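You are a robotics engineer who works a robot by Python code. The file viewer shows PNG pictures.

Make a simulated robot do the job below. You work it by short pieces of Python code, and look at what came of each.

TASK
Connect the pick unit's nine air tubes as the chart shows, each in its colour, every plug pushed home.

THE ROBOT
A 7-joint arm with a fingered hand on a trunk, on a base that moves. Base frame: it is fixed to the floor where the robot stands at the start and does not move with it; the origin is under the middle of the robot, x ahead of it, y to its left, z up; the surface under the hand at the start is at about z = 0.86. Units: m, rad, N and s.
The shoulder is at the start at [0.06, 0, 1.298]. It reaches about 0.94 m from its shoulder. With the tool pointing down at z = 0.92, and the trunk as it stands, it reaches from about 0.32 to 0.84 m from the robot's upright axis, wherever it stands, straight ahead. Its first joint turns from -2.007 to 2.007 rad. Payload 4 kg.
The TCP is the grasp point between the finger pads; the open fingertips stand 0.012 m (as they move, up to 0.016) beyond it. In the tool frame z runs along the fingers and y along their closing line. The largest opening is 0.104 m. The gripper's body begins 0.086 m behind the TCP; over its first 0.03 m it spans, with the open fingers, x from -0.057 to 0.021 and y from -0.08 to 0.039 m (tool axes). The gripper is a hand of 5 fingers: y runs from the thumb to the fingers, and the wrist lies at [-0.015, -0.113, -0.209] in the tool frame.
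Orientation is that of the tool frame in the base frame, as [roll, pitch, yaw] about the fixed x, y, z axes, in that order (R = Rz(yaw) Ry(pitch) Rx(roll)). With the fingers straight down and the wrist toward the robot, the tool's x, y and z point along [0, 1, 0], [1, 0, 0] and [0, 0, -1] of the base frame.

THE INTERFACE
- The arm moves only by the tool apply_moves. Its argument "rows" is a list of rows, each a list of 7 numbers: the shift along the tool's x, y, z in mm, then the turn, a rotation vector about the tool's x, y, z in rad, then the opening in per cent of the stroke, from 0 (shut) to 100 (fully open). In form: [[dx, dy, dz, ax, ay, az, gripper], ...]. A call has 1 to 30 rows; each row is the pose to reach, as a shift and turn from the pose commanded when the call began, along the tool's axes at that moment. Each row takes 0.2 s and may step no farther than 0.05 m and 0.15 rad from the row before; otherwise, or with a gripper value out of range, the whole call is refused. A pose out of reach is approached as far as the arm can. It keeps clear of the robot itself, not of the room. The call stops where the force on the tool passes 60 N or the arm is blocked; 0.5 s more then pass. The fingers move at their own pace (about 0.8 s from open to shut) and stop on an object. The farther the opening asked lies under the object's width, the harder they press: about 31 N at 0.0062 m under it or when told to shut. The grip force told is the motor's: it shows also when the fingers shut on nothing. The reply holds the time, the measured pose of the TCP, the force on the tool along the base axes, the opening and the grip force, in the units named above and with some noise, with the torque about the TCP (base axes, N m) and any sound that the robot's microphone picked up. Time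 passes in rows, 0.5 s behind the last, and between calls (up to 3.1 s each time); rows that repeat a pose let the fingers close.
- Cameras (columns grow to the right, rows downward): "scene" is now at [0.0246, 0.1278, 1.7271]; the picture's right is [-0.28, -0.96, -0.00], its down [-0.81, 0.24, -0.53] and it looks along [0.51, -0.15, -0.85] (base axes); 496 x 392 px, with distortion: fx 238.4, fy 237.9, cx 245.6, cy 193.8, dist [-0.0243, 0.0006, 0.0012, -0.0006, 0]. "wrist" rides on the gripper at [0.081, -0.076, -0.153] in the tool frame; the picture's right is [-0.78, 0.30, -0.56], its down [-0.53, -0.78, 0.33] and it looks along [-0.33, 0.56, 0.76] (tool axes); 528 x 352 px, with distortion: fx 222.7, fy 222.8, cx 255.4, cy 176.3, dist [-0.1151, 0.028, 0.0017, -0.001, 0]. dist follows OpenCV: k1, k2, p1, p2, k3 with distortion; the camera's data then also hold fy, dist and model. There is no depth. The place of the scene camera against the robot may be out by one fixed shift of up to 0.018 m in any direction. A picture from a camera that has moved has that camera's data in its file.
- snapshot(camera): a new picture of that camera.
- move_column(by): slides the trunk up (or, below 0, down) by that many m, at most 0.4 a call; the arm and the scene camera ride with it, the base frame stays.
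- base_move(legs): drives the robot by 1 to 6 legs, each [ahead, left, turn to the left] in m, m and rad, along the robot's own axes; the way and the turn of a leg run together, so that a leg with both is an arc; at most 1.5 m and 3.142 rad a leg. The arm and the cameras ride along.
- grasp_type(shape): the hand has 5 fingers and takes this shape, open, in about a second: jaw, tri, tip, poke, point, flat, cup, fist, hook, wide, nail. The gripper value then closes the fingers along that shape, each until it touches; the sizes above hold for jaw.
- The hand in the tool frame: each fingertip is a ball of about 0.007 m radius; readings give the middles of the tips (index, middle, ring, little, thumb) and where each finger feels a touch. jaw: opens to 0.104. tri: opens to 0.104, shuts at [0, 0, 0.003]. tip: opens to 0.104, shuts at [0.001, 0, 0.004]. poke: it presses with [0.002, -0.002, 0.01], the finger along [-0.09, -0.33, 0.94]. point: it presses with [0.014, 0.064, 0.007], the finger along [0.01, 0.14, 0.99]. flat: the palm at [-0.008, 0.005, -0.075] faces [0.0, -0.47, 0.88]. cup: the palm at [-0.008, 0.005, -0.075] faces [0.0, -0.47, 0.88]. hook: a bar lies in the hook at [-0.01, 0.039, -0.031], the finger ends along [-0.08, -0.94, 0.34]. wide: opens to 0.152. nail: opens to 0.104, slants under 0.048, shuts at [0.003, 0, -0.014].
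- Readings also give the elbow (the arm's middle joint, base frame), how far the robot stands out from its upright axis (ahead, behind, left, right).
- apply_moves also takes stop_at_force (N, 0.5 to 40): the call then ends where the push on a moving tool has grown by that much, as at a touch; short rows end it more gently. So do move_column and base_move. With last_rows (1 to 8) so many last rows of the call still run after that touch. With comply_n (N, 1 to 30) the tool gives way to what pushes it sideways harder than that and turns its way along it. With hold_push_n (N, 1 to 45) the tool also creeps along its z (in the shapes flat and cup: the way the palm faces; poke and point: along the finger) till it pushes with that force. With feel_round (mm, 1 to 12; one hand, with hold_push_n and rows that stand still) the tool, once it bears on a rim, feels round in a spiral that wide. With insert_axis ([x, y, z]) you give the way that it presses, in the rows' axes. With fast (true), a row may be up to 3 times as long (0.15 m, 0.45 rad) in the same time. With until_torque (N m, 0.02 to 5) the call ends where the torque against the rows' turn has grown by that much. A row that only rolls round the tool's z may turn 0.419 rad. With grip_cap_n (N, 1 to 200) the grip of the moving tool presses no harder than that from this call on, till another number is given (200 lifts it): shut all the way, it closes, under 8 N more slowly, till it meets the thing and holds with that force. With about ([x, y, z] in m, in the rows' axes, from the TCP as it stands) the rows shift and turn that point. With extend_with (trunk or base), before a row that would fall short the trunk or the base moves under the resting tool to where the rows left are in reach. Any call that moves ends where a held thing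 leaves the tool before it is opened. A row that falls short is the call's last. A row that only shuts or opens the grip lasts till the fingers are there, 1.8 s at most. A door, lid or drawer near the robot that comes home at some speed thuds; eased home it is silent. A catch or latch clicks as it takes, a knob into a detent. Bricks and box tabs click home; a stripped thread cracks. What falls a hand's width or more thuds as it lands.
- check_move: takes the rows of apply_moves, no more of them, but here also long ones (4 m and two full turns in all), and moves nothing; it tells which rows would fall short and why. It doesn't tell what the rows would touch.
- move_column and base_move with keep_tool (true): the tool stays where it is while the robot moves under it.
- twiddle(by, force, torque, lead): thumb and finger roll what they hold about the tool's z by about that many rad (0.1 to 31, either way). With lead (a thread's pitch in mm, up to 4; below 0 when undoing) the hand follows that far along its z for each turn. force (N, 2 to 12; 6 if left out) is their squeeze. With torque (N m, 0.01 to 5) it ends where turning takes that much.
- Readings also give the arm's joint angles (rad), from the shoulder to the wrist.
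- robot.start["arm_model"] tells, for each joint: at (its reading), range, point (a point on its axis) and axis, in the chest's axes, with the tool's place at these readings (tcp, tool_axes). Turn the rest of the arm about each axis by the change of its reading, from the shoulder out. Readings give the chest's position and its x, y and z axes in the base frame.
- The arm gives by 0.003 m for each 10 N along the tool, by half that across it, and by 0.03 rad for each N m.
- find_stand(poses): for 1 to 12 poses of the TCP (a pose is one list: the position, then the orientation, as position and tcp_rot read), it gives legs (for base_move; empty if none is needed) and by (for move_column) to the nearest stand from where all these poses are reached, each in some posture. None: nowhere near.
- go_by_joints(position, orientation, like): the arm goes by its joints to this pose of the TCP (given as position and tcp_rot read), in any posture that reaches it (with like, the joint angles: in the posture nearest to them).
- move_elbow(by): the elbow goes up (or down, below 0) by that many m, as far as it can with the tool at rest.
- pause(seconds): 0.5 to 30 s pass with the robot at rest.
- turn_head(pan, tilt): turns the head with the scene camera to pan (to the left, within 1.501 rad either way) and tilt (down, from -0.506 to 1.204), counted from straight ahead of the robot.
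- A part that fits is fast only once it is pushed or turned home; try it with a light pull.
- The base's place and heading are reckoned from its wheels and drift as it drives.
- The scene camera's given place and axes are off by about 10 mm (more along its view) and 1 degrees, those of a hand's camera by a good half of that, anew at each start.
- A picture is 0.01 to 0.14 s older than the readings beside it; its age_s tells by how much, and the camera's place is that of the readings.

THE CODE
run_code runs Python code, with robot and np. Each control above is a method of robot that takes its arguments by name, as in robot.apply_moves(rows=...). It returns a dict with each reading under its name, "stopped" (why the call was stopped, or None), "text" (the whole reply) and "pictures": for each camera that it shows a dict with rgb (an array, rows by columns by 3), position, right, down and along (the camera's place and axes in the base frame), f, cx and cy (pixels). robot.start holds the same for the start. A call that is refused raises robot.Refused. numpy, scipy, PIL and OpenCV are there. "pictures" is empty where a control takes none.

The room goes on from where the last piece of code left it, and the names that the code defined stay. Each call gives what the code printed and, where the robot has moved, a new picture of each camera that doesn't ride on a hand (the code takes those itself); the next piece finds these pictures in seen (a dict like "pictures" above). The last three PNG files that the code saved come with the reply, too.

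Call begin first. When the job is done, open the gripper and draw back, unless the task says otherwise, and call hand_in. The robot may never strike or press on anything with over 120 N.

Request:
begin()

```text
The code runs in /workdir/runs/start0.
time_s: 0.0
position: [0.3678, -0.2784, 1.168]
tcp_rot: [-3.141, 0.0, 1.571]
force: [-0.1, 0.5, 0.8]
wrist_torque: [0.04, 0.01, 0.02]
gripper_width: 0.1038
grip_force: 0.1
shape: jaw
fingertips: [[0.0064, 0.0582, 0.0031], [-0.0103, 0.0592, 0.0045], [-0.0284, 0.0586, 0.0007], [-0.0421, 0.0561, -0.0188], [0.0006, -0.0598, 0.002]]
joint angles: [1.005, 0.318, 0.021, 2.059, -2.138, -0.628, 1.358]
elbow: [0.1171, -0.0908, 1.632]
trunk travel left (down, up): [-0.878, 0.112]
robot x, y, heading: [0.0011, -0.0024, 0.001]
stands out: [0.444, 0.276, 0.276, 0.347]
chest position: [0.0004, -0.0001, 1.299]
chest axes: [[1.0, 0.0, -0.0007], [0.0, 1.0, 0.0003], [0.0007, -0.0003, 1.0]]
head pan, tilt: [-0.286, 1.007]
at 0 s; pictures: scene
```

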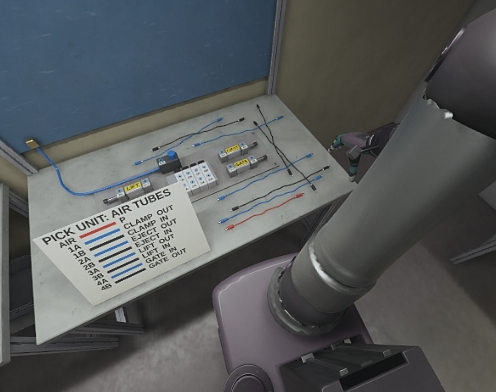

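```python
import numpy as np, cv2
from PIL import Image
print(robot.start.keys())
for k,v in robot.start.items():
    if k not in('pictures','text'): print(k,v)
p=robot.start['pictures']['scene']
print({k:v for k,v in p.items() if k!='rgb'})
def save(img,name,s=3):
    Image.fromarray(cv2.resize(img,None,fx=s,fy=s,interpolation=cv2.INTER_CUBIC)).save(name)
save(p['rgb'],'s0.png')
w=robot.snapshot(camera='wrist')
print(w['text'])
pw=w['pictures']['wrist']
print({k:v for k,v in pw.items() if k!='rgb'})
save(pw['rgb'],'w0.png')
```

```text
dict_keys(['stopped', 'text', 'time_s', 'position', 'tcp_rot', 'force', 'wrist_torque', 'gripper_width', 'grip_force', 'shape', 'fingertips', 'joint angles', 'elbow', 'trunk travel left (down, up)', 'robot x, y, heading', 'stands out', 'chest position', 'chest axes', 'head pan, tilt', 'pictures', 'arm_model'])
stopped None
time_s 0.0
position [0.3678, -0.2784, 1.168]
tcp_rot [-3.141, 0.0, 1.571]
force [-0.1, 0.5, 0.8]
wrist_torque [0.04, 0.01, 0.02]
gripper_width 0.1038
grip_force 0.1
shape jaw
fingertips [[0.0064, 0.0582, 0.0031], [-0.0103, 0.0592, 0.0045], [-0.0284, 0.0586, 0.0007], [-0.0421, 0.0561, -0.0188], [0.0006, -0.0598, 0.002]]
joint angles [1.005, 0.318, 0.021, 2.059, -2.138, -0.628, 1.358]
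elbow [0.1171, -0.0908, 1.632]
trunk travel left (down, up) [-0.878, 0.112]
robot x, y, heading [0.0011, -0.0024, 0.001]
stands out [0.444, 0.276, 0.276, 0.347]
chest position [0.0004, -0.0001, 1.299]
chest axes [[1.0, 0.0, -0.0007], [0.0, 1.0, 0.0003], [0.0007, -0.0003, 1.0]]
head pan, tilt [-0.286, 1.007]
arm_model {'at': [1.00583, 0.31765, 0.02112, 2.05931, -2.13873, -0.62797, 1.35734], 'range': [[-1.95477, 1.95477], [-0.31416, 2.70526], [-2.56563, 2.56563], [0.03491, 2.6529], [-2.86234, 2.86234], [-2.00713, 2.00713], [-3.00197, 3.00197]], 'point': [[0.0592, 0.0003, -0.0998], [0.0591, 0.0004, 0.0002], [0.0766, -0.0273, 0.0999], [0.1174, -0.0919, 0.3327], [0.1608, -0.1562, 0.2519], [0.2528, -0.293, 0.0803], [0.2949, -0.2931, 0.0244]], 'axis': [[0.0007, -0.0003, -1.0], [0.8446, 0.5354, 0.0004], [0.1666, -0.2635, 0.9502], [0.8336, 0.5523, 0.007], [0.3869, -0.5747, -0.7211], [-0.7807, 0.212, -0.5878], [0.6014, -0.0007, -0.799]], 'slides': [False, False, False, False, False, False, False], 'tcp': [0.3662, -0.2782, -0.129], 'tool_axes': [[0.0006, 1.0, -0.0004], [1.0, -0.0006, -0.0005], [-0.0005, -0.0004, -1.0]]}
{'position': array([0.0246, 0.1278, 1.7271]), 'right': array([-2.818e-01, -9.595e-01, -1.000e-04]), 'down': array([-0.8113,  0.2383, -0.5338]), 'along': array([ 0.5122, -0.1503, -0.8456]), 'f': 238.4, 'cx': 245.6, 'cy': 193.8, 'fy': 237.9, 'dist': array([-0.0243,  0.0006,  0.0012, -0.0006,  0.    ]), 'model': 'radial', 'age_s': 0.027}
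taken
{'position': array([ 0.2935, -0.1984,  1.3208]), 'right': array([ 0.2949, -0.777 ,  0.5561]), 'down': array([-0.778 , -0.5332, -0.3325]), 'along': array([ 0.5548, -0.3346, -0.7618]), 'f': 222.7, 'cx': 255.4, 'cy': 176.3, 'fy': 222.8, 'dist': array([-0.1151,  0.028 ,  0.0017, -0.001 ,  0.    ]), 'model': 'radial', 'age_s': 0.039}
at 0 s; pictures: s0.png, w0.png
```

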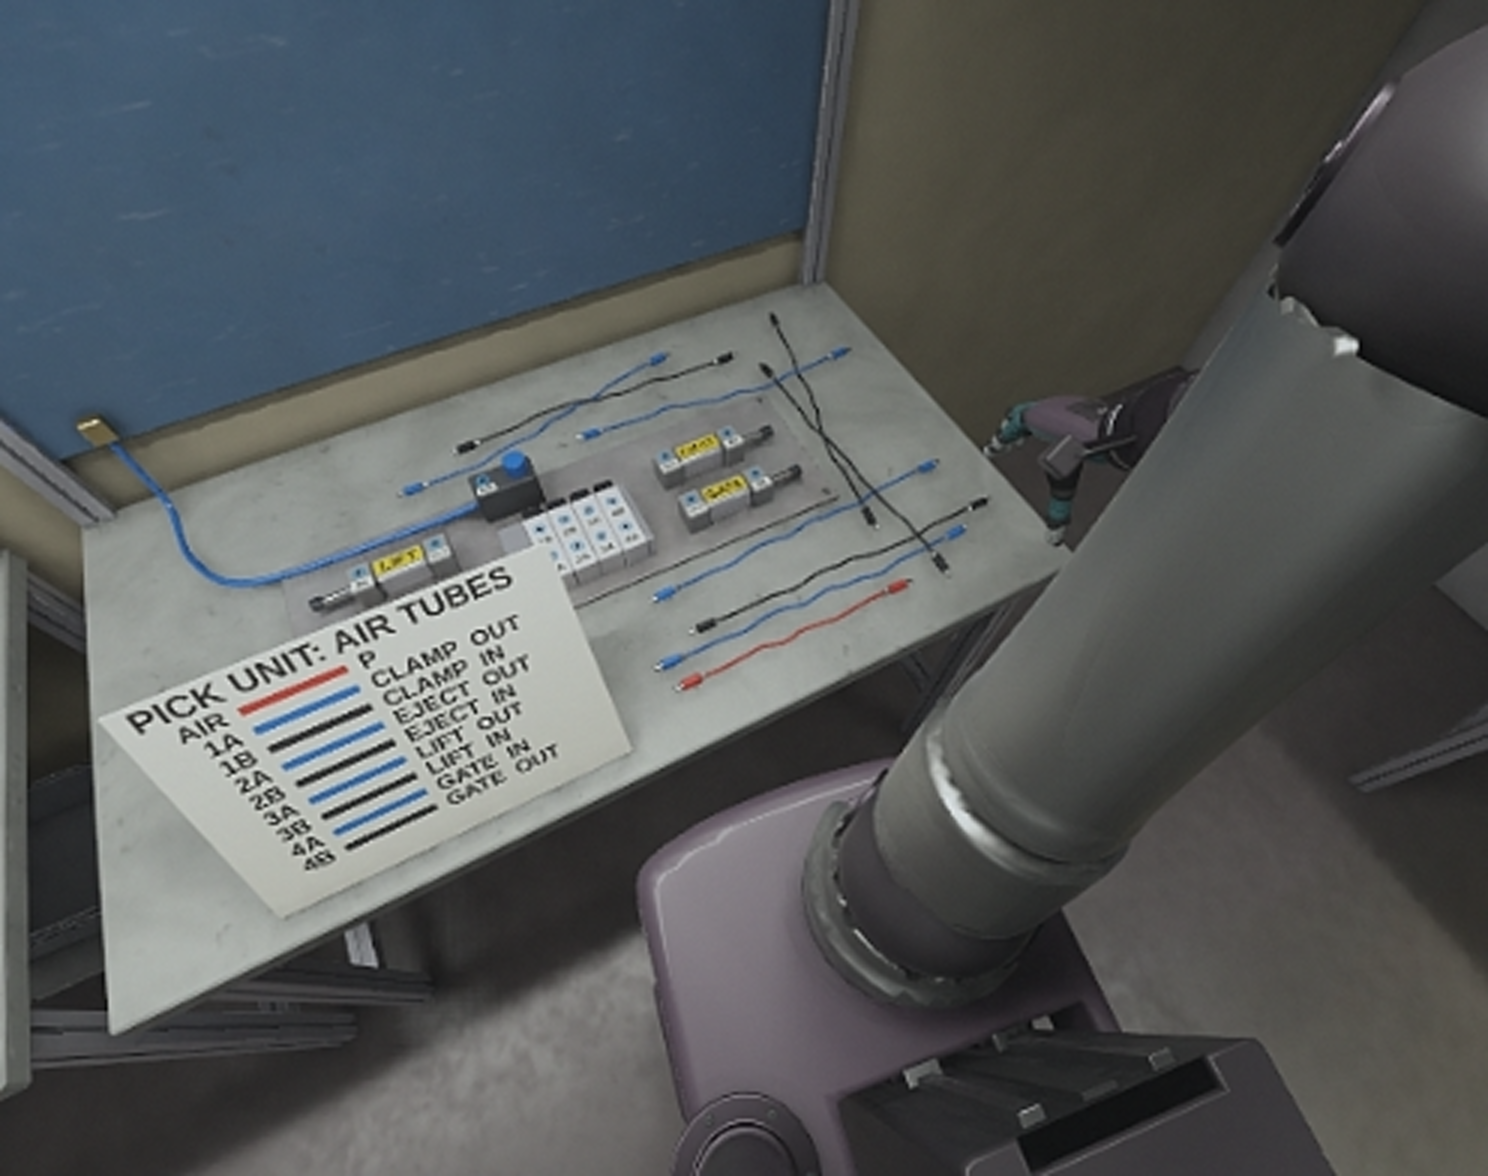

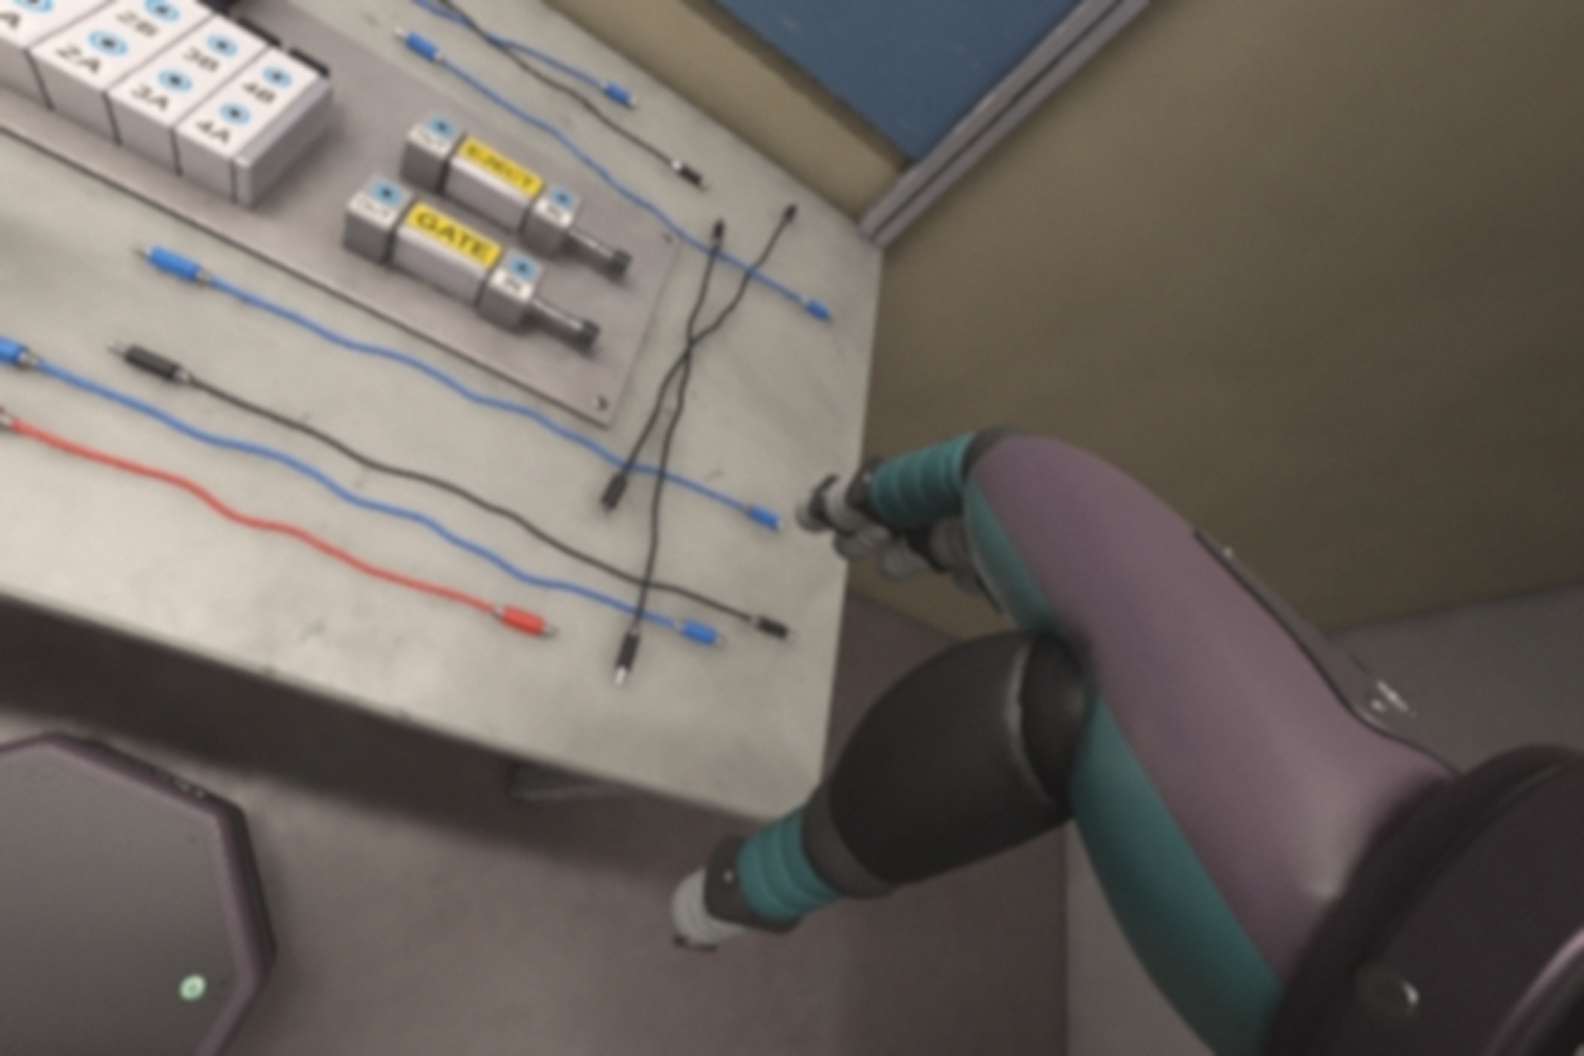

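```python
import time
helpers = r'''
import numpy as np, cv2, time, pickle
from PIL import Image
from scipy.spatial.transform import Rotation as Rot
np.set_printoptions(precision=4,suppress=True,linewidth=160)
def save(img,name,s=3):
    Image.fromarray(cv2.resize(img,None,fx=s,fy=s,interpolation=cv2.INTER_CUBIC)).save(name)
def crop(img,name,x0,y0,x1,y1,s=6,grid=0):
    x0=max(0,int(x0));y0=max(0,int(y0));x1=min(img.shape[1],int(x1));y1=min(img.shape[0],int(y1))
    c=cv2.resize(np.ascontiguousarray(img[y0:y1,x0:x1]),None,fx=s,fy=s,interpolation=cv2.INTER_CUBIC)
    if grid:
        for x in range((x0//grid+1)*grid,x1,grid):
            X=int((x-x0+.5)*s); cv2.line(c,(X,0),(X,8),(255,255,0),1); cv2.putText(c,str(x),(X-12,20),0,.4,(255,255,0),1)
        for y in range((y0//grid+1)*grid,y1,grid):
            Y=int((y-y0+.5)*s); cv2.line(c,(0,Y),(8,Y),(255,255,0),1); cv2.putText(c,str(y),(10,Y+4),0,.4,(255,255,0),1)
    if name: Image.fromarray(c).save(name)
    return c
def Kof(p): return np.array([[p['f'],0,p['cx']],[0,p['fy'],p['cy']],[0,0,1.]])
def Rcam(p): return np.array([p['right'],p['down'],p['along']]).T
def ray(p,uv):
    n=cv2.undistortPointsIter(np.array(uv,float).reshape(-1,1,2),Kof(p),np.array(p['dist'],float),None,None,(3,50,1e-9)).reshape(-1,2)
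    d=np.c_[n,np.ones(len(n))]@Rcam(p).T
    return d/np.linalg.norm(d,axis=1,keepdims=True)
def onz(p,uv,z):
    d=ray(p,uv); t=(z-p['position'][2])/d[:,2]
    r=p['position']+d*t[:,None]
    return r[0] if np.ndim(uv)==1 else r
def proj(p,X):
    one=np.ndim(X)==1
    c=(np.array(X,float).reshape(-1,3)-p['position'])@Rcam(p)
    x=c[:,0]/c[:,2];y=c[:,1]/c[:,2];r2=x*x+y*y
    k1,k2,p1,p2,k3=p['dist']
    f=1+k1*r2+k2*r2*r2+k3*r2**3
    u=(x*f+2*p1*x*y+p2*(r2+2*x*x))*p['f']+p['cx']; v=(y*f+p1*(r2+2*y*y)+2*p2*x*y)*p['fy']+p['cy']
    r=np.c_[u,v]
    r[c[:,2]<=0]=-1e4
    return r[0] if one else r
def ortho(p,x0,x1,y0,y1,z,res=0.0005,name=None,grid=0.02):
    # picture: up = +x, left = +y
    xs=np.arange(x1,x0,-res); ys=np.arange(y1,y0,-res)
    X,Y=np.meshgrid(xs,ys,indexing='ij')
    uv=proj(p,np.c_[X.ravel(),Y.ravel(),np.full(X.size,z)]).reshape(X.shape+(2,)).astype(np.float32)
    o=cv2.remap(p['rgb'],uv[...,0],uv[...,1],cv2.INTER_CUBIC)
    if grid:
        for x in np.arange(np.ceil(x0/grid)*grid,x1,grid):
            r=int(round((x1-x)/res)); cv2.line(o,(0,r),(8,r),(255,255,0),1); cv2.putText(o,'%.3f'%x if grid<0.01 else '%.2f'%x,(10,r+4),0,.4,(255,255,0),1)
        for y in np.arange(np.ceil(y0/grid)*grid,y1,grid):
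            c=int(round((y1-y)/res)); cv2.line(o,(c,0),(c,8),(255,255,0),1); cv2.putText(o,'%.3f'%y if grid<0.01 else '%.2f'%y,(c-16,20),0,.35,(255,255,0),1)
    if name: Image.fromarray(o).save(name)
    return o
def rpy2R(r): return Rot.from_euler('xyz',r).as_matrix()
def R2rpy(R): return Rot.from_matrix(R).as_euler('xyz')
def rv(v): return Rot.from_rotvec(np.array(v,float)).as_matrix()
def unit(v): v=np.array(v,float); return v/np.linalg.norm(v)
'''
open('helpers.py','w').write(helpers); exec(helpers)
p=robot.start['pictures']['scene']
ortho(p,0.25,1.0,-0.55,0.65,0.86,res=0.0008,name='o0.png',grid=0.05)
ortho(pw,0.25,1.0,-0.55,0.35,0.86,res=0.0007,name='o1.png',grid=0.05)
crop(p['rgb'],'c0.png',20,170,220,310,7)
```

```text
at 0 s; pictures: o0.png, o1.png, c0.png
```

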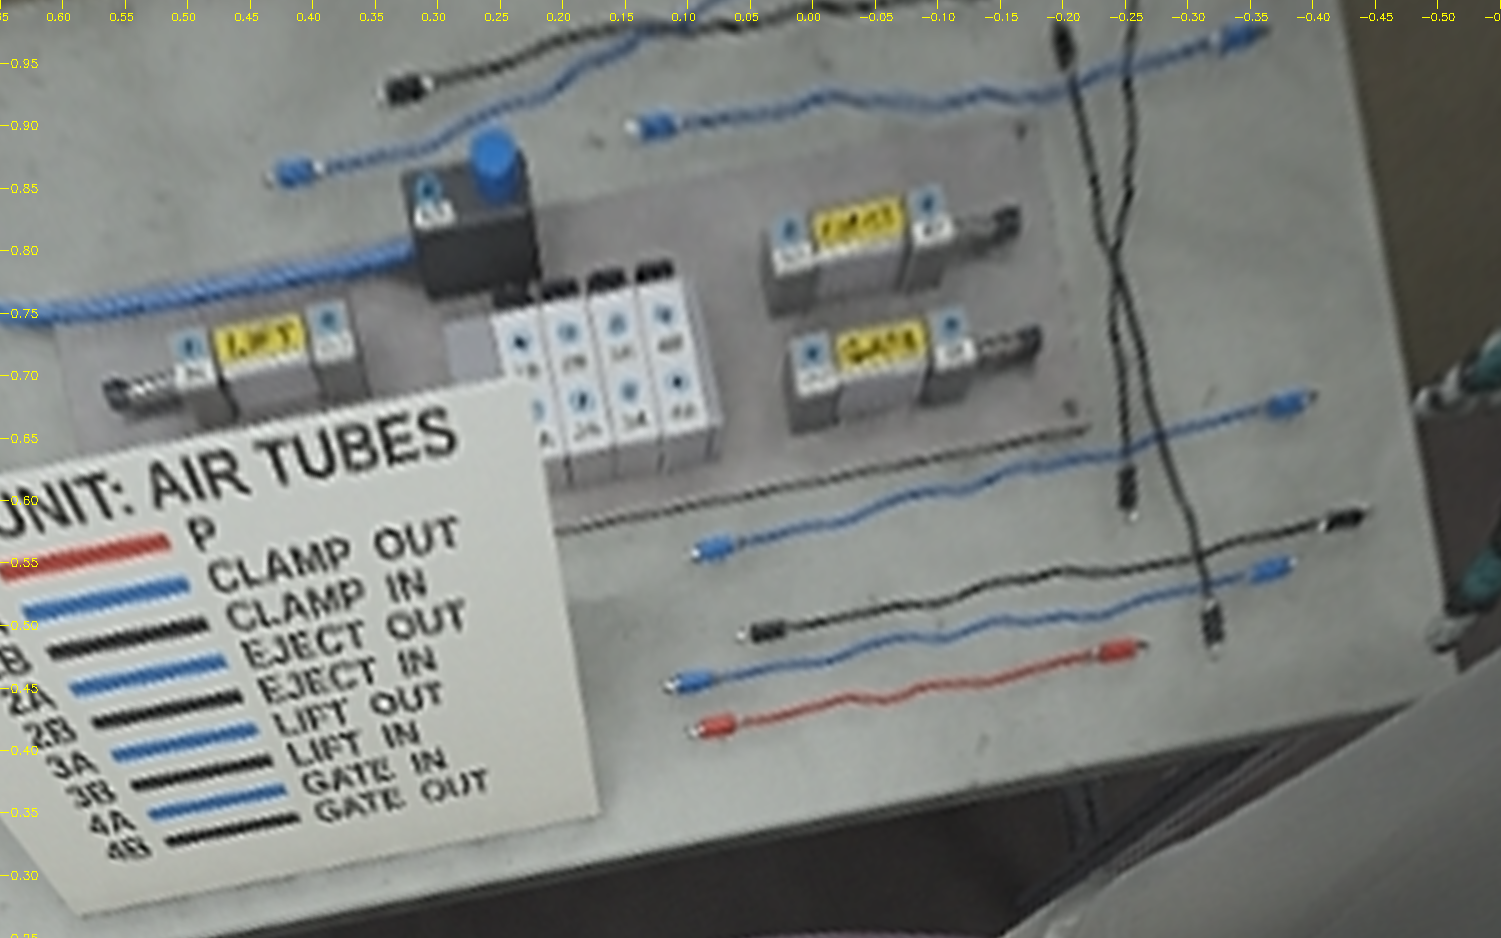

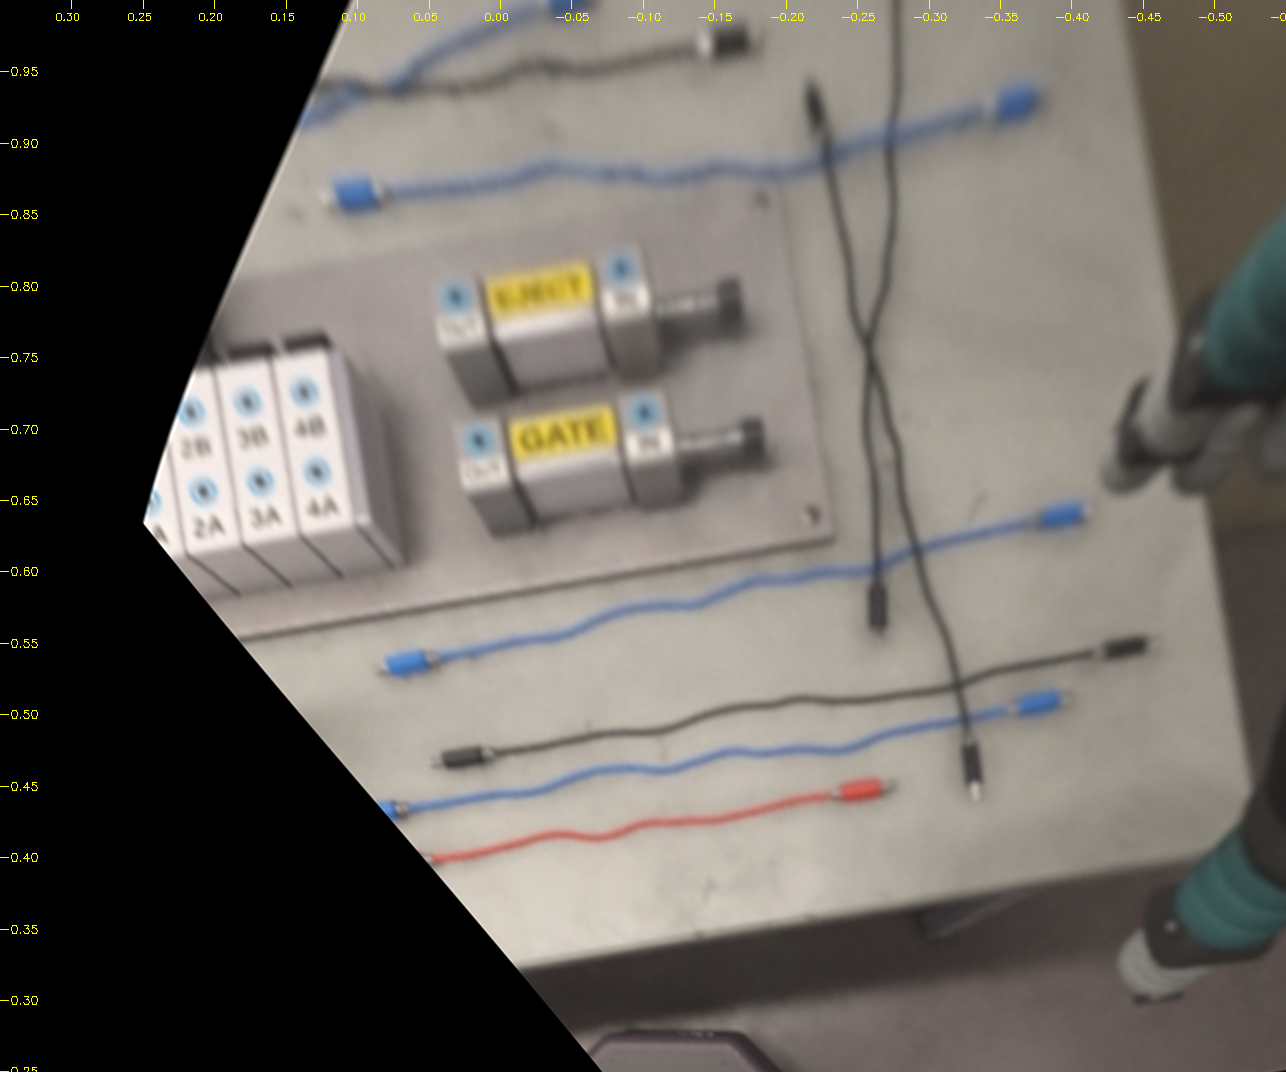

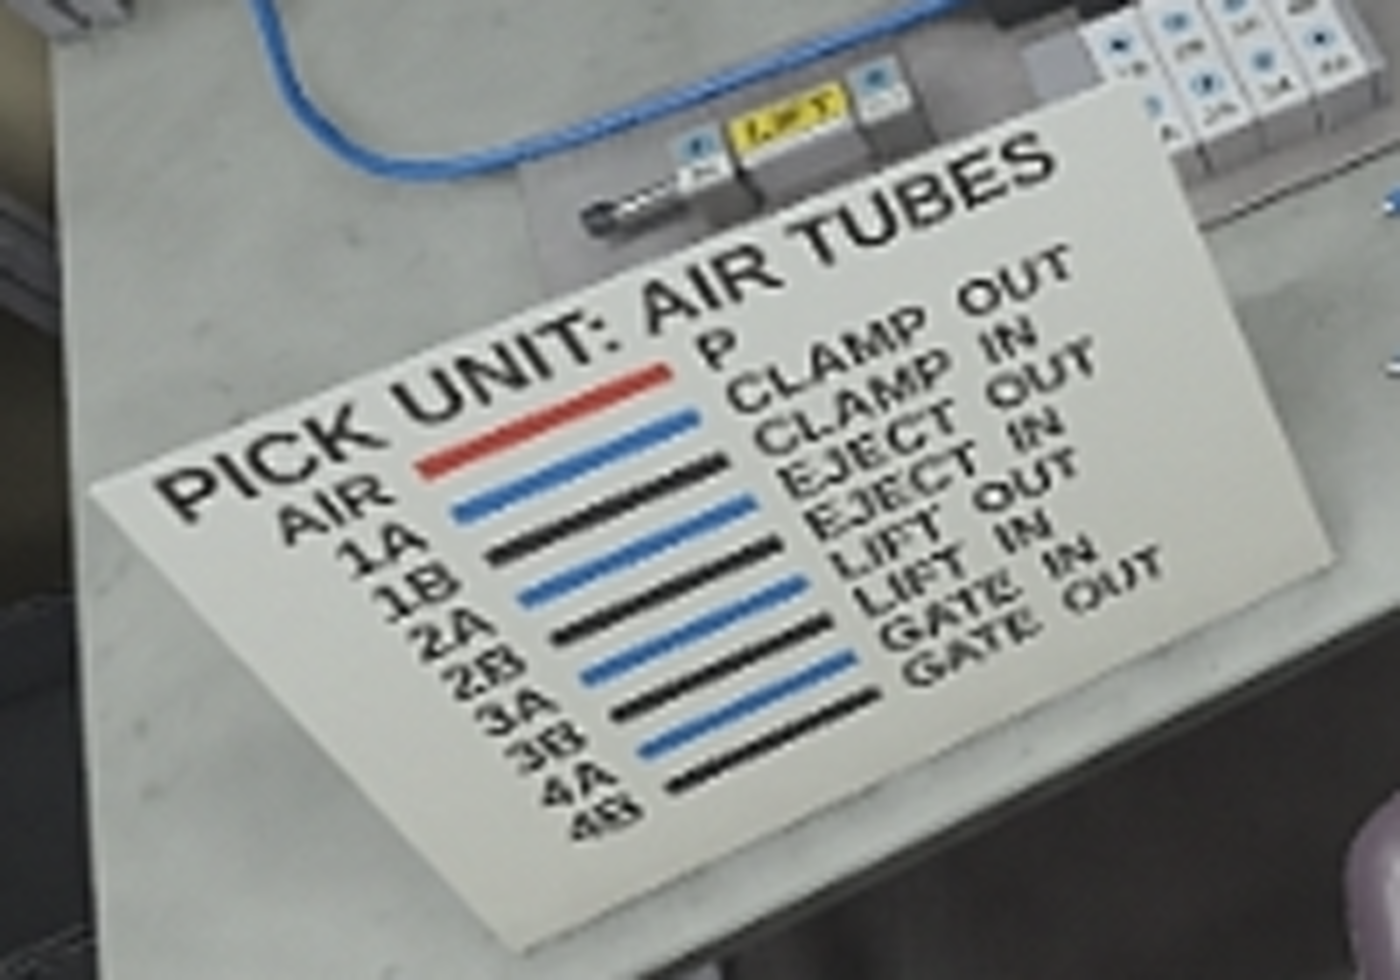

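```python
h2 = r'''
class S: pass
def upd(r):
    S.r=r; S.p=np.array(r['position']); S.R=rpy2R(r['tcp_rot']); S.q=np.array(r['joint angles']); return r
def brief(r=None):
    r=r or S.r
    print('t',r['time_s'],'p',r['position'],'rpy',r['tcp_rot'],'F',r['force'],'T',r['wrist_torque'],'w',r['gripper_width'],'gf',r['grip_force'],'stop',r['stopped'])
def extra(r=None):
    r=r or S.r
    skip=('time_s','position','tcp_rot','force:','wrist_torque','gripper_width','grip_force','shape','fingertips','joint angles','elbow','trunk travel','robot x','stands out','chest','head pan')
    for l in r['text'].split('\n'):
        if not l.startswith(skip): print('  >',l)
def mkrows(p0,R0,poses,g):
    rows=[]
    for i,(p,R) in enumerate(poses):
        gi=g[i] if np.ndim(g) else g
        rows.append([float(v) for v in list(R0.T@(p-p0)*1000)+list(Rot.from_matrix(R0.T@R).as_rotvec())+[gi]])
    return rows
def interp(p0,R0,p1,R1,ds=0.03,da=0.1):
    w=Rot.from_matrix(R0.T@R1).as_rotvec()
    n=max(1,int(np.ceil(max(np.linalg.norm(p1-p0)/ds,np.linalg.norm(w)/da))))
    return [(p0+(p1-p0)*k/n,R0@rv(w*k/n)) for k in range(1,n+1)]
def hold(n=2,g=None,**kw):
    if g is not None: S.g=g
    return upd(robot.apply_moves(rows=[[0,0,0,0,0,0,S.g]]*n,**kw))
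def move(p=None,R=None,g=None,ds=0.03,da=0.1,quiet=True,**kw):
    if g is not None: S.g=g
    p=S.p.copy() if p is None else np.array(p,float); R=S.R.copy() if R is None else R
    ps=interp(S.p,S.R,p,R,ds,da)
    while ps:
        part=ps[:30]; ps=ps[30:]
        r=upd(robot.apply_moves(rows=mkrows(S.p,S.R,part,S.g),**kw))
        if r['stopped']:
            print('STOPPED',r['stopped']); break
    e=np.linalg.norm(S.p-p); ea=np.linalg.norm(Rot.from_matrix(S.R.T@R).as_rotvec())
    if (e>0.004 or ea>0.03) and not r['stopped']: print('  off by %.4f m %.3f rad'%(e,ea)); extra()
    if not quiet: brief()
    return r
def chk(p,R):
    r=robot.check_move(rows=mkrows(S.p,S.R,[(np.array(p,float),R)],S.g)); return r['text']
PICS=[]
def snap(cam='wrist'):
    r=robot.snapshot(camera=cam); p=r['pictures'][cam]; p=dict(p); p['tp']=S.p.copy(); p['tR']=S.R.copy(); p['cam']=cam; p['odo']=S.r['robot x, y, heading']; p['id']=len(PICS); PICS.append(p); return p
'''
open('h2.py','w').write(h2); exec(h2)
upd(robot.start); S.g=100
ims=[]
for sh in ['tip','tri','nail']:
    r=upd(robot.grasp_type(shape=sh)); S.g=100
    print(sh,'open',r['fingertips'])
    for g in [35,12,0]:
        r=hold(5,g); print(sh,g,r['gripper_width'],r['grip_force'],r['fingertips']); extra()
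        if g in(35,12): ims.append(snap()['rgb'])
    hold(3,100)
save(np.vstack([np.hstack(ims[i:i+2]) for i in (0,2,4)]),'shapes.png',1.5)
print([m for m in dir(robot) if not m.startswith('_')])
```

```text
tip open [[0.001, 0.0579, 0.0034], [-0.0091, -0.003, -0.0429], [-0.0249, -0.0076, -0.0503], [-0.0364, -0.0093, -0.0546], [0.0006, -0.0598, 0.002]]
tip 35 0.0366 0.2 [[0.0009, 0.025, 0.0041], [-0.0094, -0.0036, -0.0472], [-0.0252, -0.0072, -0.0545], [-0.0374, -0.0089, -0.0618], [-0.0004, -0.026, 0.0032]]
  > mean force: [-0.05, 0.08, -0.06]
  > joints allow a turn about the tool's z of: [0.698, -5.236]
tip 12 0.0135 0.2 [[0.0, 0.012, 0.004], [-0.0086, -0.0034, -0.0474], [-0.0255, -0.0078, -0.0565], [-0.0357, -0.0068, -0.0616], [-0.0003, -0.0132, 0.0028]]
  > mean force: [-0.12, 0.01, -0.06]
  > joints allow a turn about the tool's z of: [0.698, -5.236]
tip 0 0.0008 30.6 [[0.0056, -0.0148, -0.0053], [-0.0095, 0.0011, -0.0535], [-0.0249, -0.006, -0.0651], [-0.0366, -0.007, -0.0697], [-0.0048, 0.0117, -0.0061]]
  > mean force: [0.03, 0.0, -0.06]
  > joints allow a turn about the tool's z of: [0.698, -5.236]
tri open [[0.0076, 0.0593, 0.0022], [-0.0093, 0.0536, 0.005], [-0.0246, -0.0087, -0.0563], [-0.0352, -0.0079, -0.0621], [-0.0006, -0.0601, 0.001]]
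tri 35 0.0373 0.1 [[0.0089, 0.0251, 0.0044], [-0.0083, 0.0251, 0.0043], [-0.0253, -0.0059, -0.0552], [-0.0361, -0.0082, -0.0611], [0.0004, -0.0261, 0.0034]]
  > mean force: [0.05, 0.09, -0.03]
  > joints allow a turn about the tool's z of: [0.698, -5.236]
tri 12 0.0122 0.0 [[0.0075, 0.0134, 0.0041], [-0.0085, 0.0137, 0.0043], [-0.0253, -0.0059, -0.0552], [-0.0356, -0.0081, -0.0624], [0.0, -0.0141, 0.0029]]
  > mean force: [0.11, -0.18, -0.02]
  > joints allow a turn about the tool's z of: [0.698, -5.236]
tri 0 0.0 31.0 [[0.0104, 0.0048, 0.004], [-0.0089, 0.0019, 0.0016], [-0.0247, -0.0061, -0.0655], [-0.038, -0.0065, -0.0698], [0.0, 0.0026, 0.0006]]
  > mean force: [-0.07, 0.12, -0.08]
  > joints allow a turn about the tool's z of: [0.698, -5.236]
nail open [[-0.0009, 0.0576, 0.0019], [-0.0089, -0.0026, -0.0421], [-0.0255, -0.007, -0.0546], [-0.0361, -0.0073, -0.0625], [0.0002, -0.059, 0.0018]]
nail 35 0.0367 0.0 [[0.0014, 0.0267, -0.0141], [-0.0093, -0.0039, -0.0471], [-0.0255, -0.007, -0.0546], [-0.0361, -0.0073, -0.0625], [0.0021, -0.0269, -0.0151]]
  > mean force: [-0.12, 0.13, -0.11]
  > joints allow a turn about the tool's z of: [0.698, -5.236]
nail 12 0.0115 0.0 [[0.0029, 0.0129, -0.0134], [-0.0093, -0.0039, -0.0471], [-0.0255, -0.007, -0.0546], [-0.0361, -0.0073, -0.0625], [0.0024, -0.0136, -0.0154]]
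  > mean force: [-0.06, -0.07, 0.05]
  > joints allow a turn about the tool's z of: [0.698, -5.236]
nail 0 0.0 31.2 [[0.0047, 0.0023, -0.0144], [-0.0088, -0.0027, -0.0573], [-0.0244, -0.0061, -0.0639], [-0.0359, -0.0056, -0.0692], [0.0016, -0.0069, -0.0154]]
  > mean force: [-0.1, -0.08, 0.02]
  > joints allow a turn about the tool's z of: [0.698, -5.236]
['Refused', 'start']
at 36 s; pictures: scene, shapes.png
```

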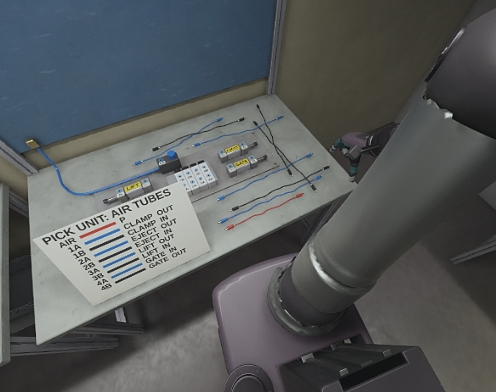

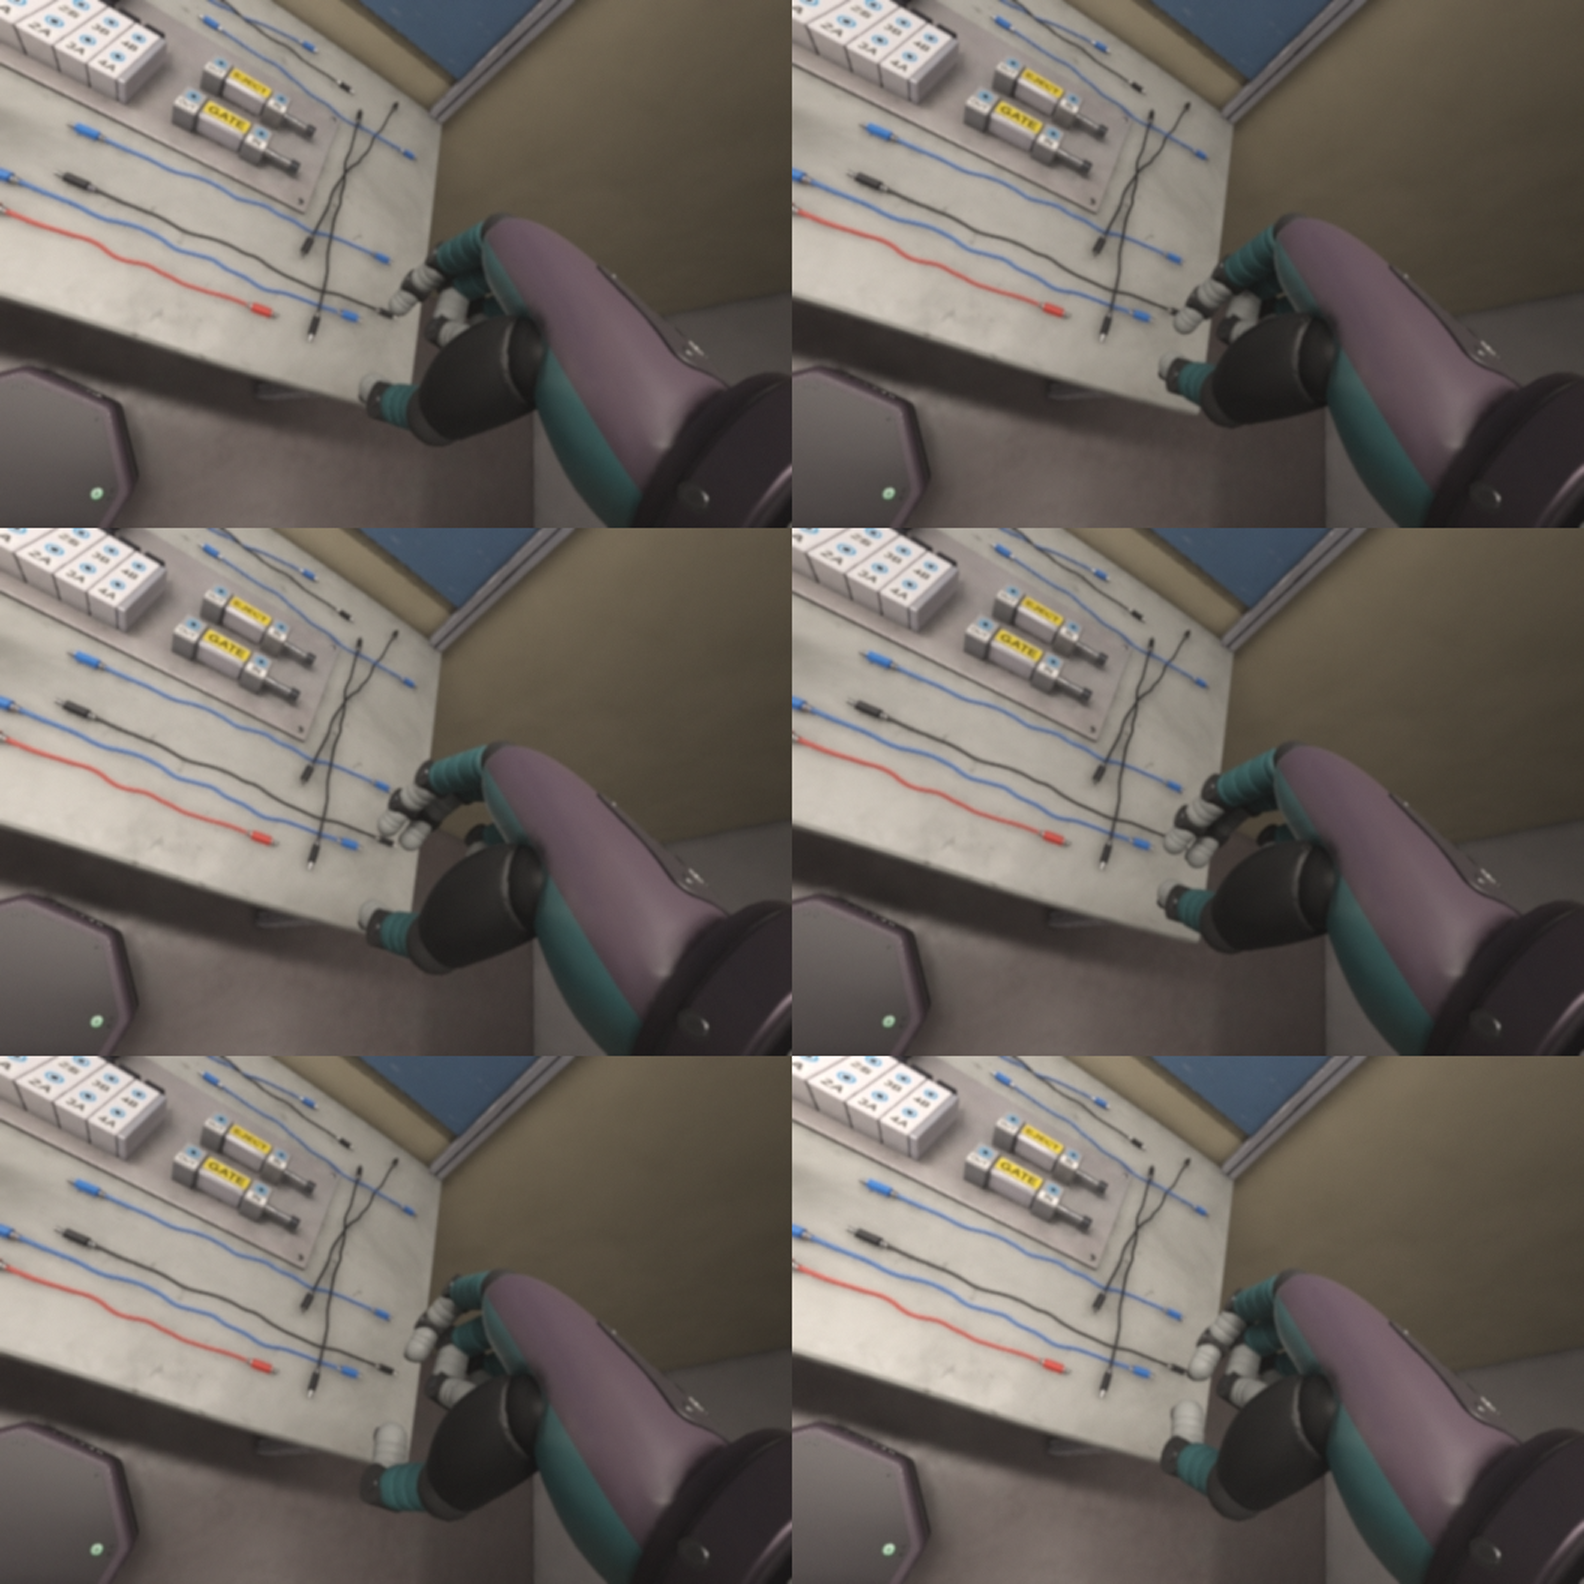

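```python
p=robot.start['pictures']['scene']
def cpx(X,Y): return (20+X/7-0.5,170+Y/7-0.5)
BL=onz(p,cpx(522,952),0.86); BR=onz(p,cpx(1335,560),0.86); print(BL,BR,np.linalg.norm(BL-BR))
for z in (1.05,1.1,1.12,1.14,1.16):
    TL=onz(p,cpx(88,487),z); TR=onz(p,cpx(1142,78),z); print(z,TL,TR,np.linalg.norm(TL-TR),np.linalg.norm(TL-BL))
upd(robot.grasp_type(shape='tip')); hold(3,40)
Rd=np.array([[0,1,0],[1,0,0],[0,0,-1.]]).T
CAMR=S.R.T@Rcam(PICS[-1]); CAMP=S.R.T@(PICS[-1]['position']-S.p); print(CAMR,CAMP)
move([0.52,-0.1,1.10],Rd,quiet=False)
a=snap(); save(a['rgb'],'a.png',2.5)
```

```text
[0.2677 0.5859 0.86  ] [0.3497 0.1707 0.86  ] 0.42318397719639395
1.05 [0.4621 0.6784 1.05  ] [0.5488 0.2027 1.05  ] 0.48359424909909293 0.2871277283499072
1.1 [0.4298 0.6378 1.1   ] [0.5101 0.1971 1.1   ] 0.44788355281353 0.29420453962196497
1.12 [0.4169 0.6215 1.12  ] [0.4946 0.1949 1.12  ] 0.43359927429930484 0.3018479346615786
1.14 [0.4039 0.6052 1.14  ] [0.4791 0.1927 1.14  ] 0.41931499578507986 0.3119792514619989
1.16 [0.391 0.589 1.16 ] [0.4637 0.1905 1.16  ] 0.4050307172708546 0.3243654485054751
[[-0.7773 -0.5329 -0.3344]
 [ 0.2948 -0.7781  0.5547]
 [-0.5558  0.3326  0.7619]] [ 0.08   -0.0743 -0.1529]
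t 41.3 p [0.52, -0.0989, 1.099] rpy [-3.139, 0.0, 1.571] F [0.5, 0.2, -0.1] T [0.01, 0.03, 0.03] w 0.0417 gf 0.1 stop None
at 41 s; pictures: scene, a.png
```

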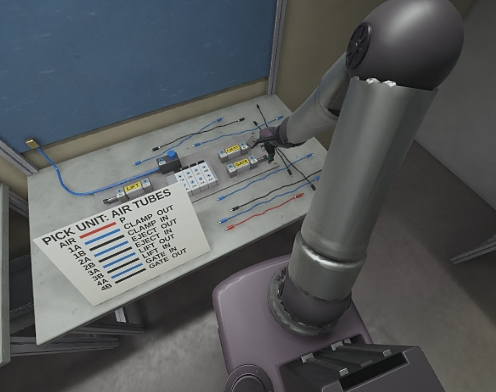

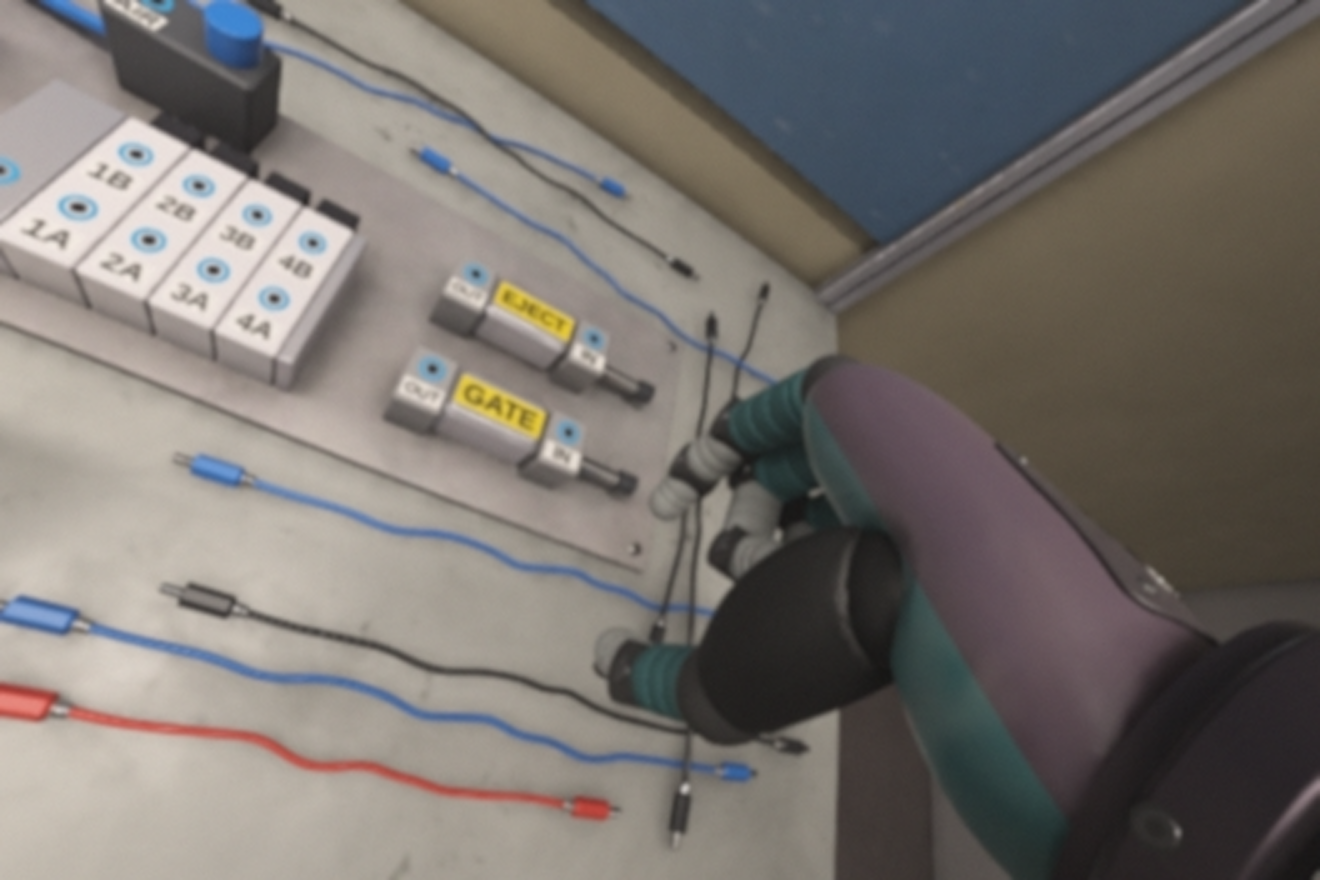

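```python
h3 = r'''
AM=robot.start['arm_model']
A_at=np.array(AM['at']);A_pt=np.array(AM['point']);A_ax=np.array([unit(a) for a in AM['axis']]);A_rng=np.array(AM['range'])
A_tcp=np.array(AM['tcp']);A_R=np.array(AM['tool_axes']).T
def chest():
    return np.array(S.r['chest position']),np.array(S.r['chest axes']).T
def fk(q,ch=None):
    cp,cR=ch if ch is not None else chest()
    R=cR.copy(); t=cp.copy(); pts=[];axs=[]
    for i in range(7):
        pts.append(R@A_pt[i]+t); axs.append(R@A_ax[i])
        Ri=rv(A_ax[i]*(q[i]-A_at[i])); ti=A_pt[i]-Ri@A_pt[i]
        t=R@ti+t; R=R@Ri
    return R@A_tcp+t,R@A_R,np.array(pts),np.array(axs)
def ik(p,R,q0,ch=None,it=60,marg=0.05):
    q=np.array(q0,float)
    for k in range(it):
        P,Q,pts,axs=fk(q,ch)
        e=np.r_[p-P,0.3*Rot.from_matrix(R@Q.T).as_rotvec()]
        if np.linalg.norm(e)<2e-4: break
        J=np.vstack([np.cross(axs,P-pts).T,0.3*axs.T])
        act=np.ones(7)
        for _ in range(3):
            Jw=J*act; dq=Jw.T@np.linalg.solve(Jw@Jw.T+1e-4*np.eye(6),e)
            bad=((q+dq<A_rng[:,0]+marg)&(dq<0))|((q+dq>A_rng[:,1]-marg)&(dq>0))
            bad&=(np.minimum(q-A_rng[:,0],A_rng[:,1]-q)<marg+1e-3)
            if not bad.any(): break
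            act[bad]=0
        m=np.abs(dq).max()
        if m>0.3: dq*=0.3/m
        q=np.clip(q+dq,A_rng[:,0]+marg,A_rng[:,1]-marg)
    return q,np.linalg.norm(e)
def Rz(a): return rv([0,0,a])
def Rx(a): return rv([a,0,0])
def Ry(a): return rv([0,a,0])
D=np.pi/180
'''
open('h3.py','w').write(h3); exec(h3)
P,Q,pts,axs=fk(S.q); print(P,S.p); print(pts); print((pts-S.p)@S.R)
def lookpose(target,dist,R):
    c=np.array(target)-dist*(R@CAMR)[:,2]
    return c-R@CAMP
cal=[]
T=[0.68,0.08,0.90]
for nm,R,dist in [('a',Rz(20*D)@Rd,0.40),('b',Rz(30*D)@Rd@Rx(20*D),0.36),('c',Rz(60*D)@Rd@Rx(25*D),0.36),('d',Rz(90*D)@Rd@Rx(10*D)@Ry(10*D),0.36),('e',Rz(40*D)@Rd@Ry(20*D)@Rx(20*D),0.33),('f',Rz(0*D)@Rd@Ry(20*D)@Rx(30*D),0.33)]:
    p=lookpose(T,dist,R); print(nm,p,p+R@CAMP,p+R@[-0.015,-0.113,-0.209],chk(p,R))
```

```text
[ 0.5203 -0.0982  1.1016] [ 0.52   -0.0989  1.099 ]
[[ 0.0613  0.0013  1.1996]
 [ 0.0613  0.0014  1.2996]
 [ 0.1072 -0.0247  1.3903]
 [ 0.2145 -0.0856  1.602 ]
 [ 0.2761 -0.0942  1.5089]
 [ 0.4069 -0.1128  1.311 ]
 [ 0.449  -0.113   1.2551]]
[[ 0.1003 -0.459  -0.0994]
 [ 0.1004 -0.4592 -0.1994]
 [ 0.0743 -0.4135 -0.2902]
 [ 0.0134 -0.3068 -0.5022]
 [ 0.0047 -0.245  -0.4092]
 [-0.0139 -0.1136 -0.2117]
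 [-0.014  -0.0714 -0.1559]]
a [0.5229 0.08   1.0519] [0.4258 0.1298 1.2047] [0.4219 0.0273 1.2609] every row is in reach
fingertips at the last pose, as now bent (base frame): [[0.548, 0.088, 1.05], [0.522, 0.069, 1.101], [0.525, 0.053, 1.109], [0.528, 0.042, 1.115], [0.497, 0.069, 1.051]]
b [0.5937 0.0768 1.057 ] [0.5385 0.1373 1.226 ] [0.5712 0.0465 1.292 ] every row is in reach
fingertips at the last pose, as now bent (base frame): [[0.615, 0.088, 1.046], [0.609, 0.074, 1.105], [0.617, 0.06, 1.113], [0.623, 0.051, 1.119], [0.57, 0.062, 1.066]]
c [0.6139 0.0462 1.063 ] [0.5432 0.0838 1.233 ] [0.6198 0.0265 1.3002] every row is in reach
fingertips at the last pose, as now bent (base frame): [[0.625, 0.065, 1.05], [0.63, 0.054, 1.109], [0.644, 0.047, 1.118], [0.654, 0.043, 1.124], [0.6, 0.022, 1.074]]
d [ 0.6613 -0.0215  1.0464] [ 0.6091 -0.0661  1.2213] [ 0.7124 -0.0975  1.2662] every row is in reach
fingertips at the last pose, as now bent (base frame): [[0.661, 0.003, 1.04], [0.678, -0.019, 1.093], [0.695, -0.021, 1.099], [0.707, -0.021, 1.103], [0.661, -0.051, 1.051]]
e [0.6377 0.0238 1.0324] [0.6132 0.0258 1.2186] [ 0.6719 -0.0709  1.2481] every row is in reach
fingertips at the last pose, as now bent (base frame): [[0.653, 0.041, 1.022], [0.662, 0.012, 1.074], [0.674, -0.002, 1.077], [0.683, -0.011, 1.079], [0.618, 0.003, 1.041]]
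f [0.6351 0.0607 1.0417] [0.6472 0.0779 1.2284] [ 0.6417 -0.0346  1.2597] every row is in reach
fingertips at the last pose, as now bent (base frame): [[0.657, 0.065, 1.028], [0.655, 0.036, 1.081], [0.656, 0.018, 1.083], [0.659, 0.006, 1.085], [0.609, 0.056, 1.054]]
at 41 s; pictures: scene
```

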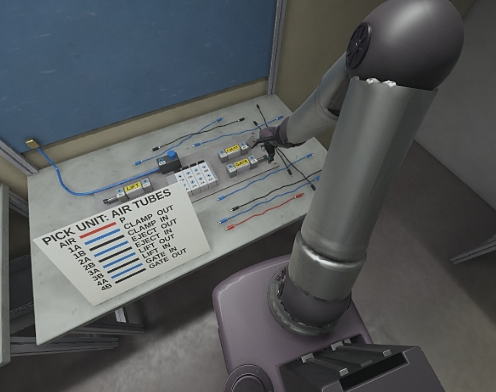

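```python
cal=[PICS[-1]]
for nm,R,dist,T in [('f',Rz(0*D)@Rd@Ry(20*D)@Rx(30*D),0.33,[0.68,0.06,0.9]),('e',Rz(40*D)@Rd@Ry(20*D)@Rx(20*D),0.33,[0.68,0.10,0.9]),('b',Rz(30*D)@Rd@Rx(20*D),0.36,[0.68,0.03,0.9]),('c',Rz(60*D)@Rd@Rx(25*D),0.36,[0.68,0.08,0.9]),('d',Rz(90*D)@Rd@Rx(10*D)@Ry(10*D),0.36,[0.68,0.08,0.9])]:
    move(lookpose(T,dist,R),R,quiet=False); hold(2); print(S.q,S.r['elbow']); cal.append(snap())
save(np.vstack([np.hstack([c['rgb'] for c in cal[i:i+2]]) for i in (0,2,4)]),'a.png',1.5)
```

```text
t 43.4 p [0.6344, 0.0407, 1.0415] rpy [-2.615, -0.348, 1.57] F [-0.4, -0.1, 0.4] T [0.03, -0.02, -0.01] w 0.0417 gf 0.2 stop None
[ 0.593  1.318  1.031  1.176 -0.78   0.96   0.293] [0.3407, -0.1897, 1.3847]
t 46.1 p [0.6383, 0.0426, 1.0348] rpy [-2.796, -0.344, 2.275] F [0.0, 0.7, 0.2] T [0.0, -0.03, 0.0] w 0.0417 gf 0.0 stop None
[ 0.55   1.45   1.18   1.007 -0.799  1.152 -0.412] [0.3529, -0.1834, 1.3421]
t 48.0 p [0.5939, 0.0276, 1.0593] rpy [-2.789, -0.003, 2.09] F [0.1, 0.0, 0.5] T [0.02, 0.03, -0.03] w 0.0417 gf 0.0 stop None
[ 0.623  1.119  1.     1.515 -1.059  0.798  0.122] [0.3167, -0.1837, 1.453]
t 50.4 p [0.6145, 0.0453, 1.0623] rpy [-2.703, -0.003, 2.619] F [0.8, -1.1, 0.3] T [-0.02, -0.03, 0.0] w 0.0417 gf 0.0 stop None
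[ 0.522  1.255  1.107  1.288 -1.012  1.056 -0.475] [0.3479, -0.1639, 1.4128]
t 52.7 p [0.6615, -0.0197, 1.044] rpy [-2.974, -0.168, 3.109] F [-0.4, 0.3, 0.2] T [0.03, 0.0, -0.04] w 0.0417 gf 0.1 stop None
[ 0.483  1.524  1.274  0.702 -0.812  1.478 -1.372] [0.3684, -0.1611, 1.3206]
at 53 s; pictures: scene, a.png
```

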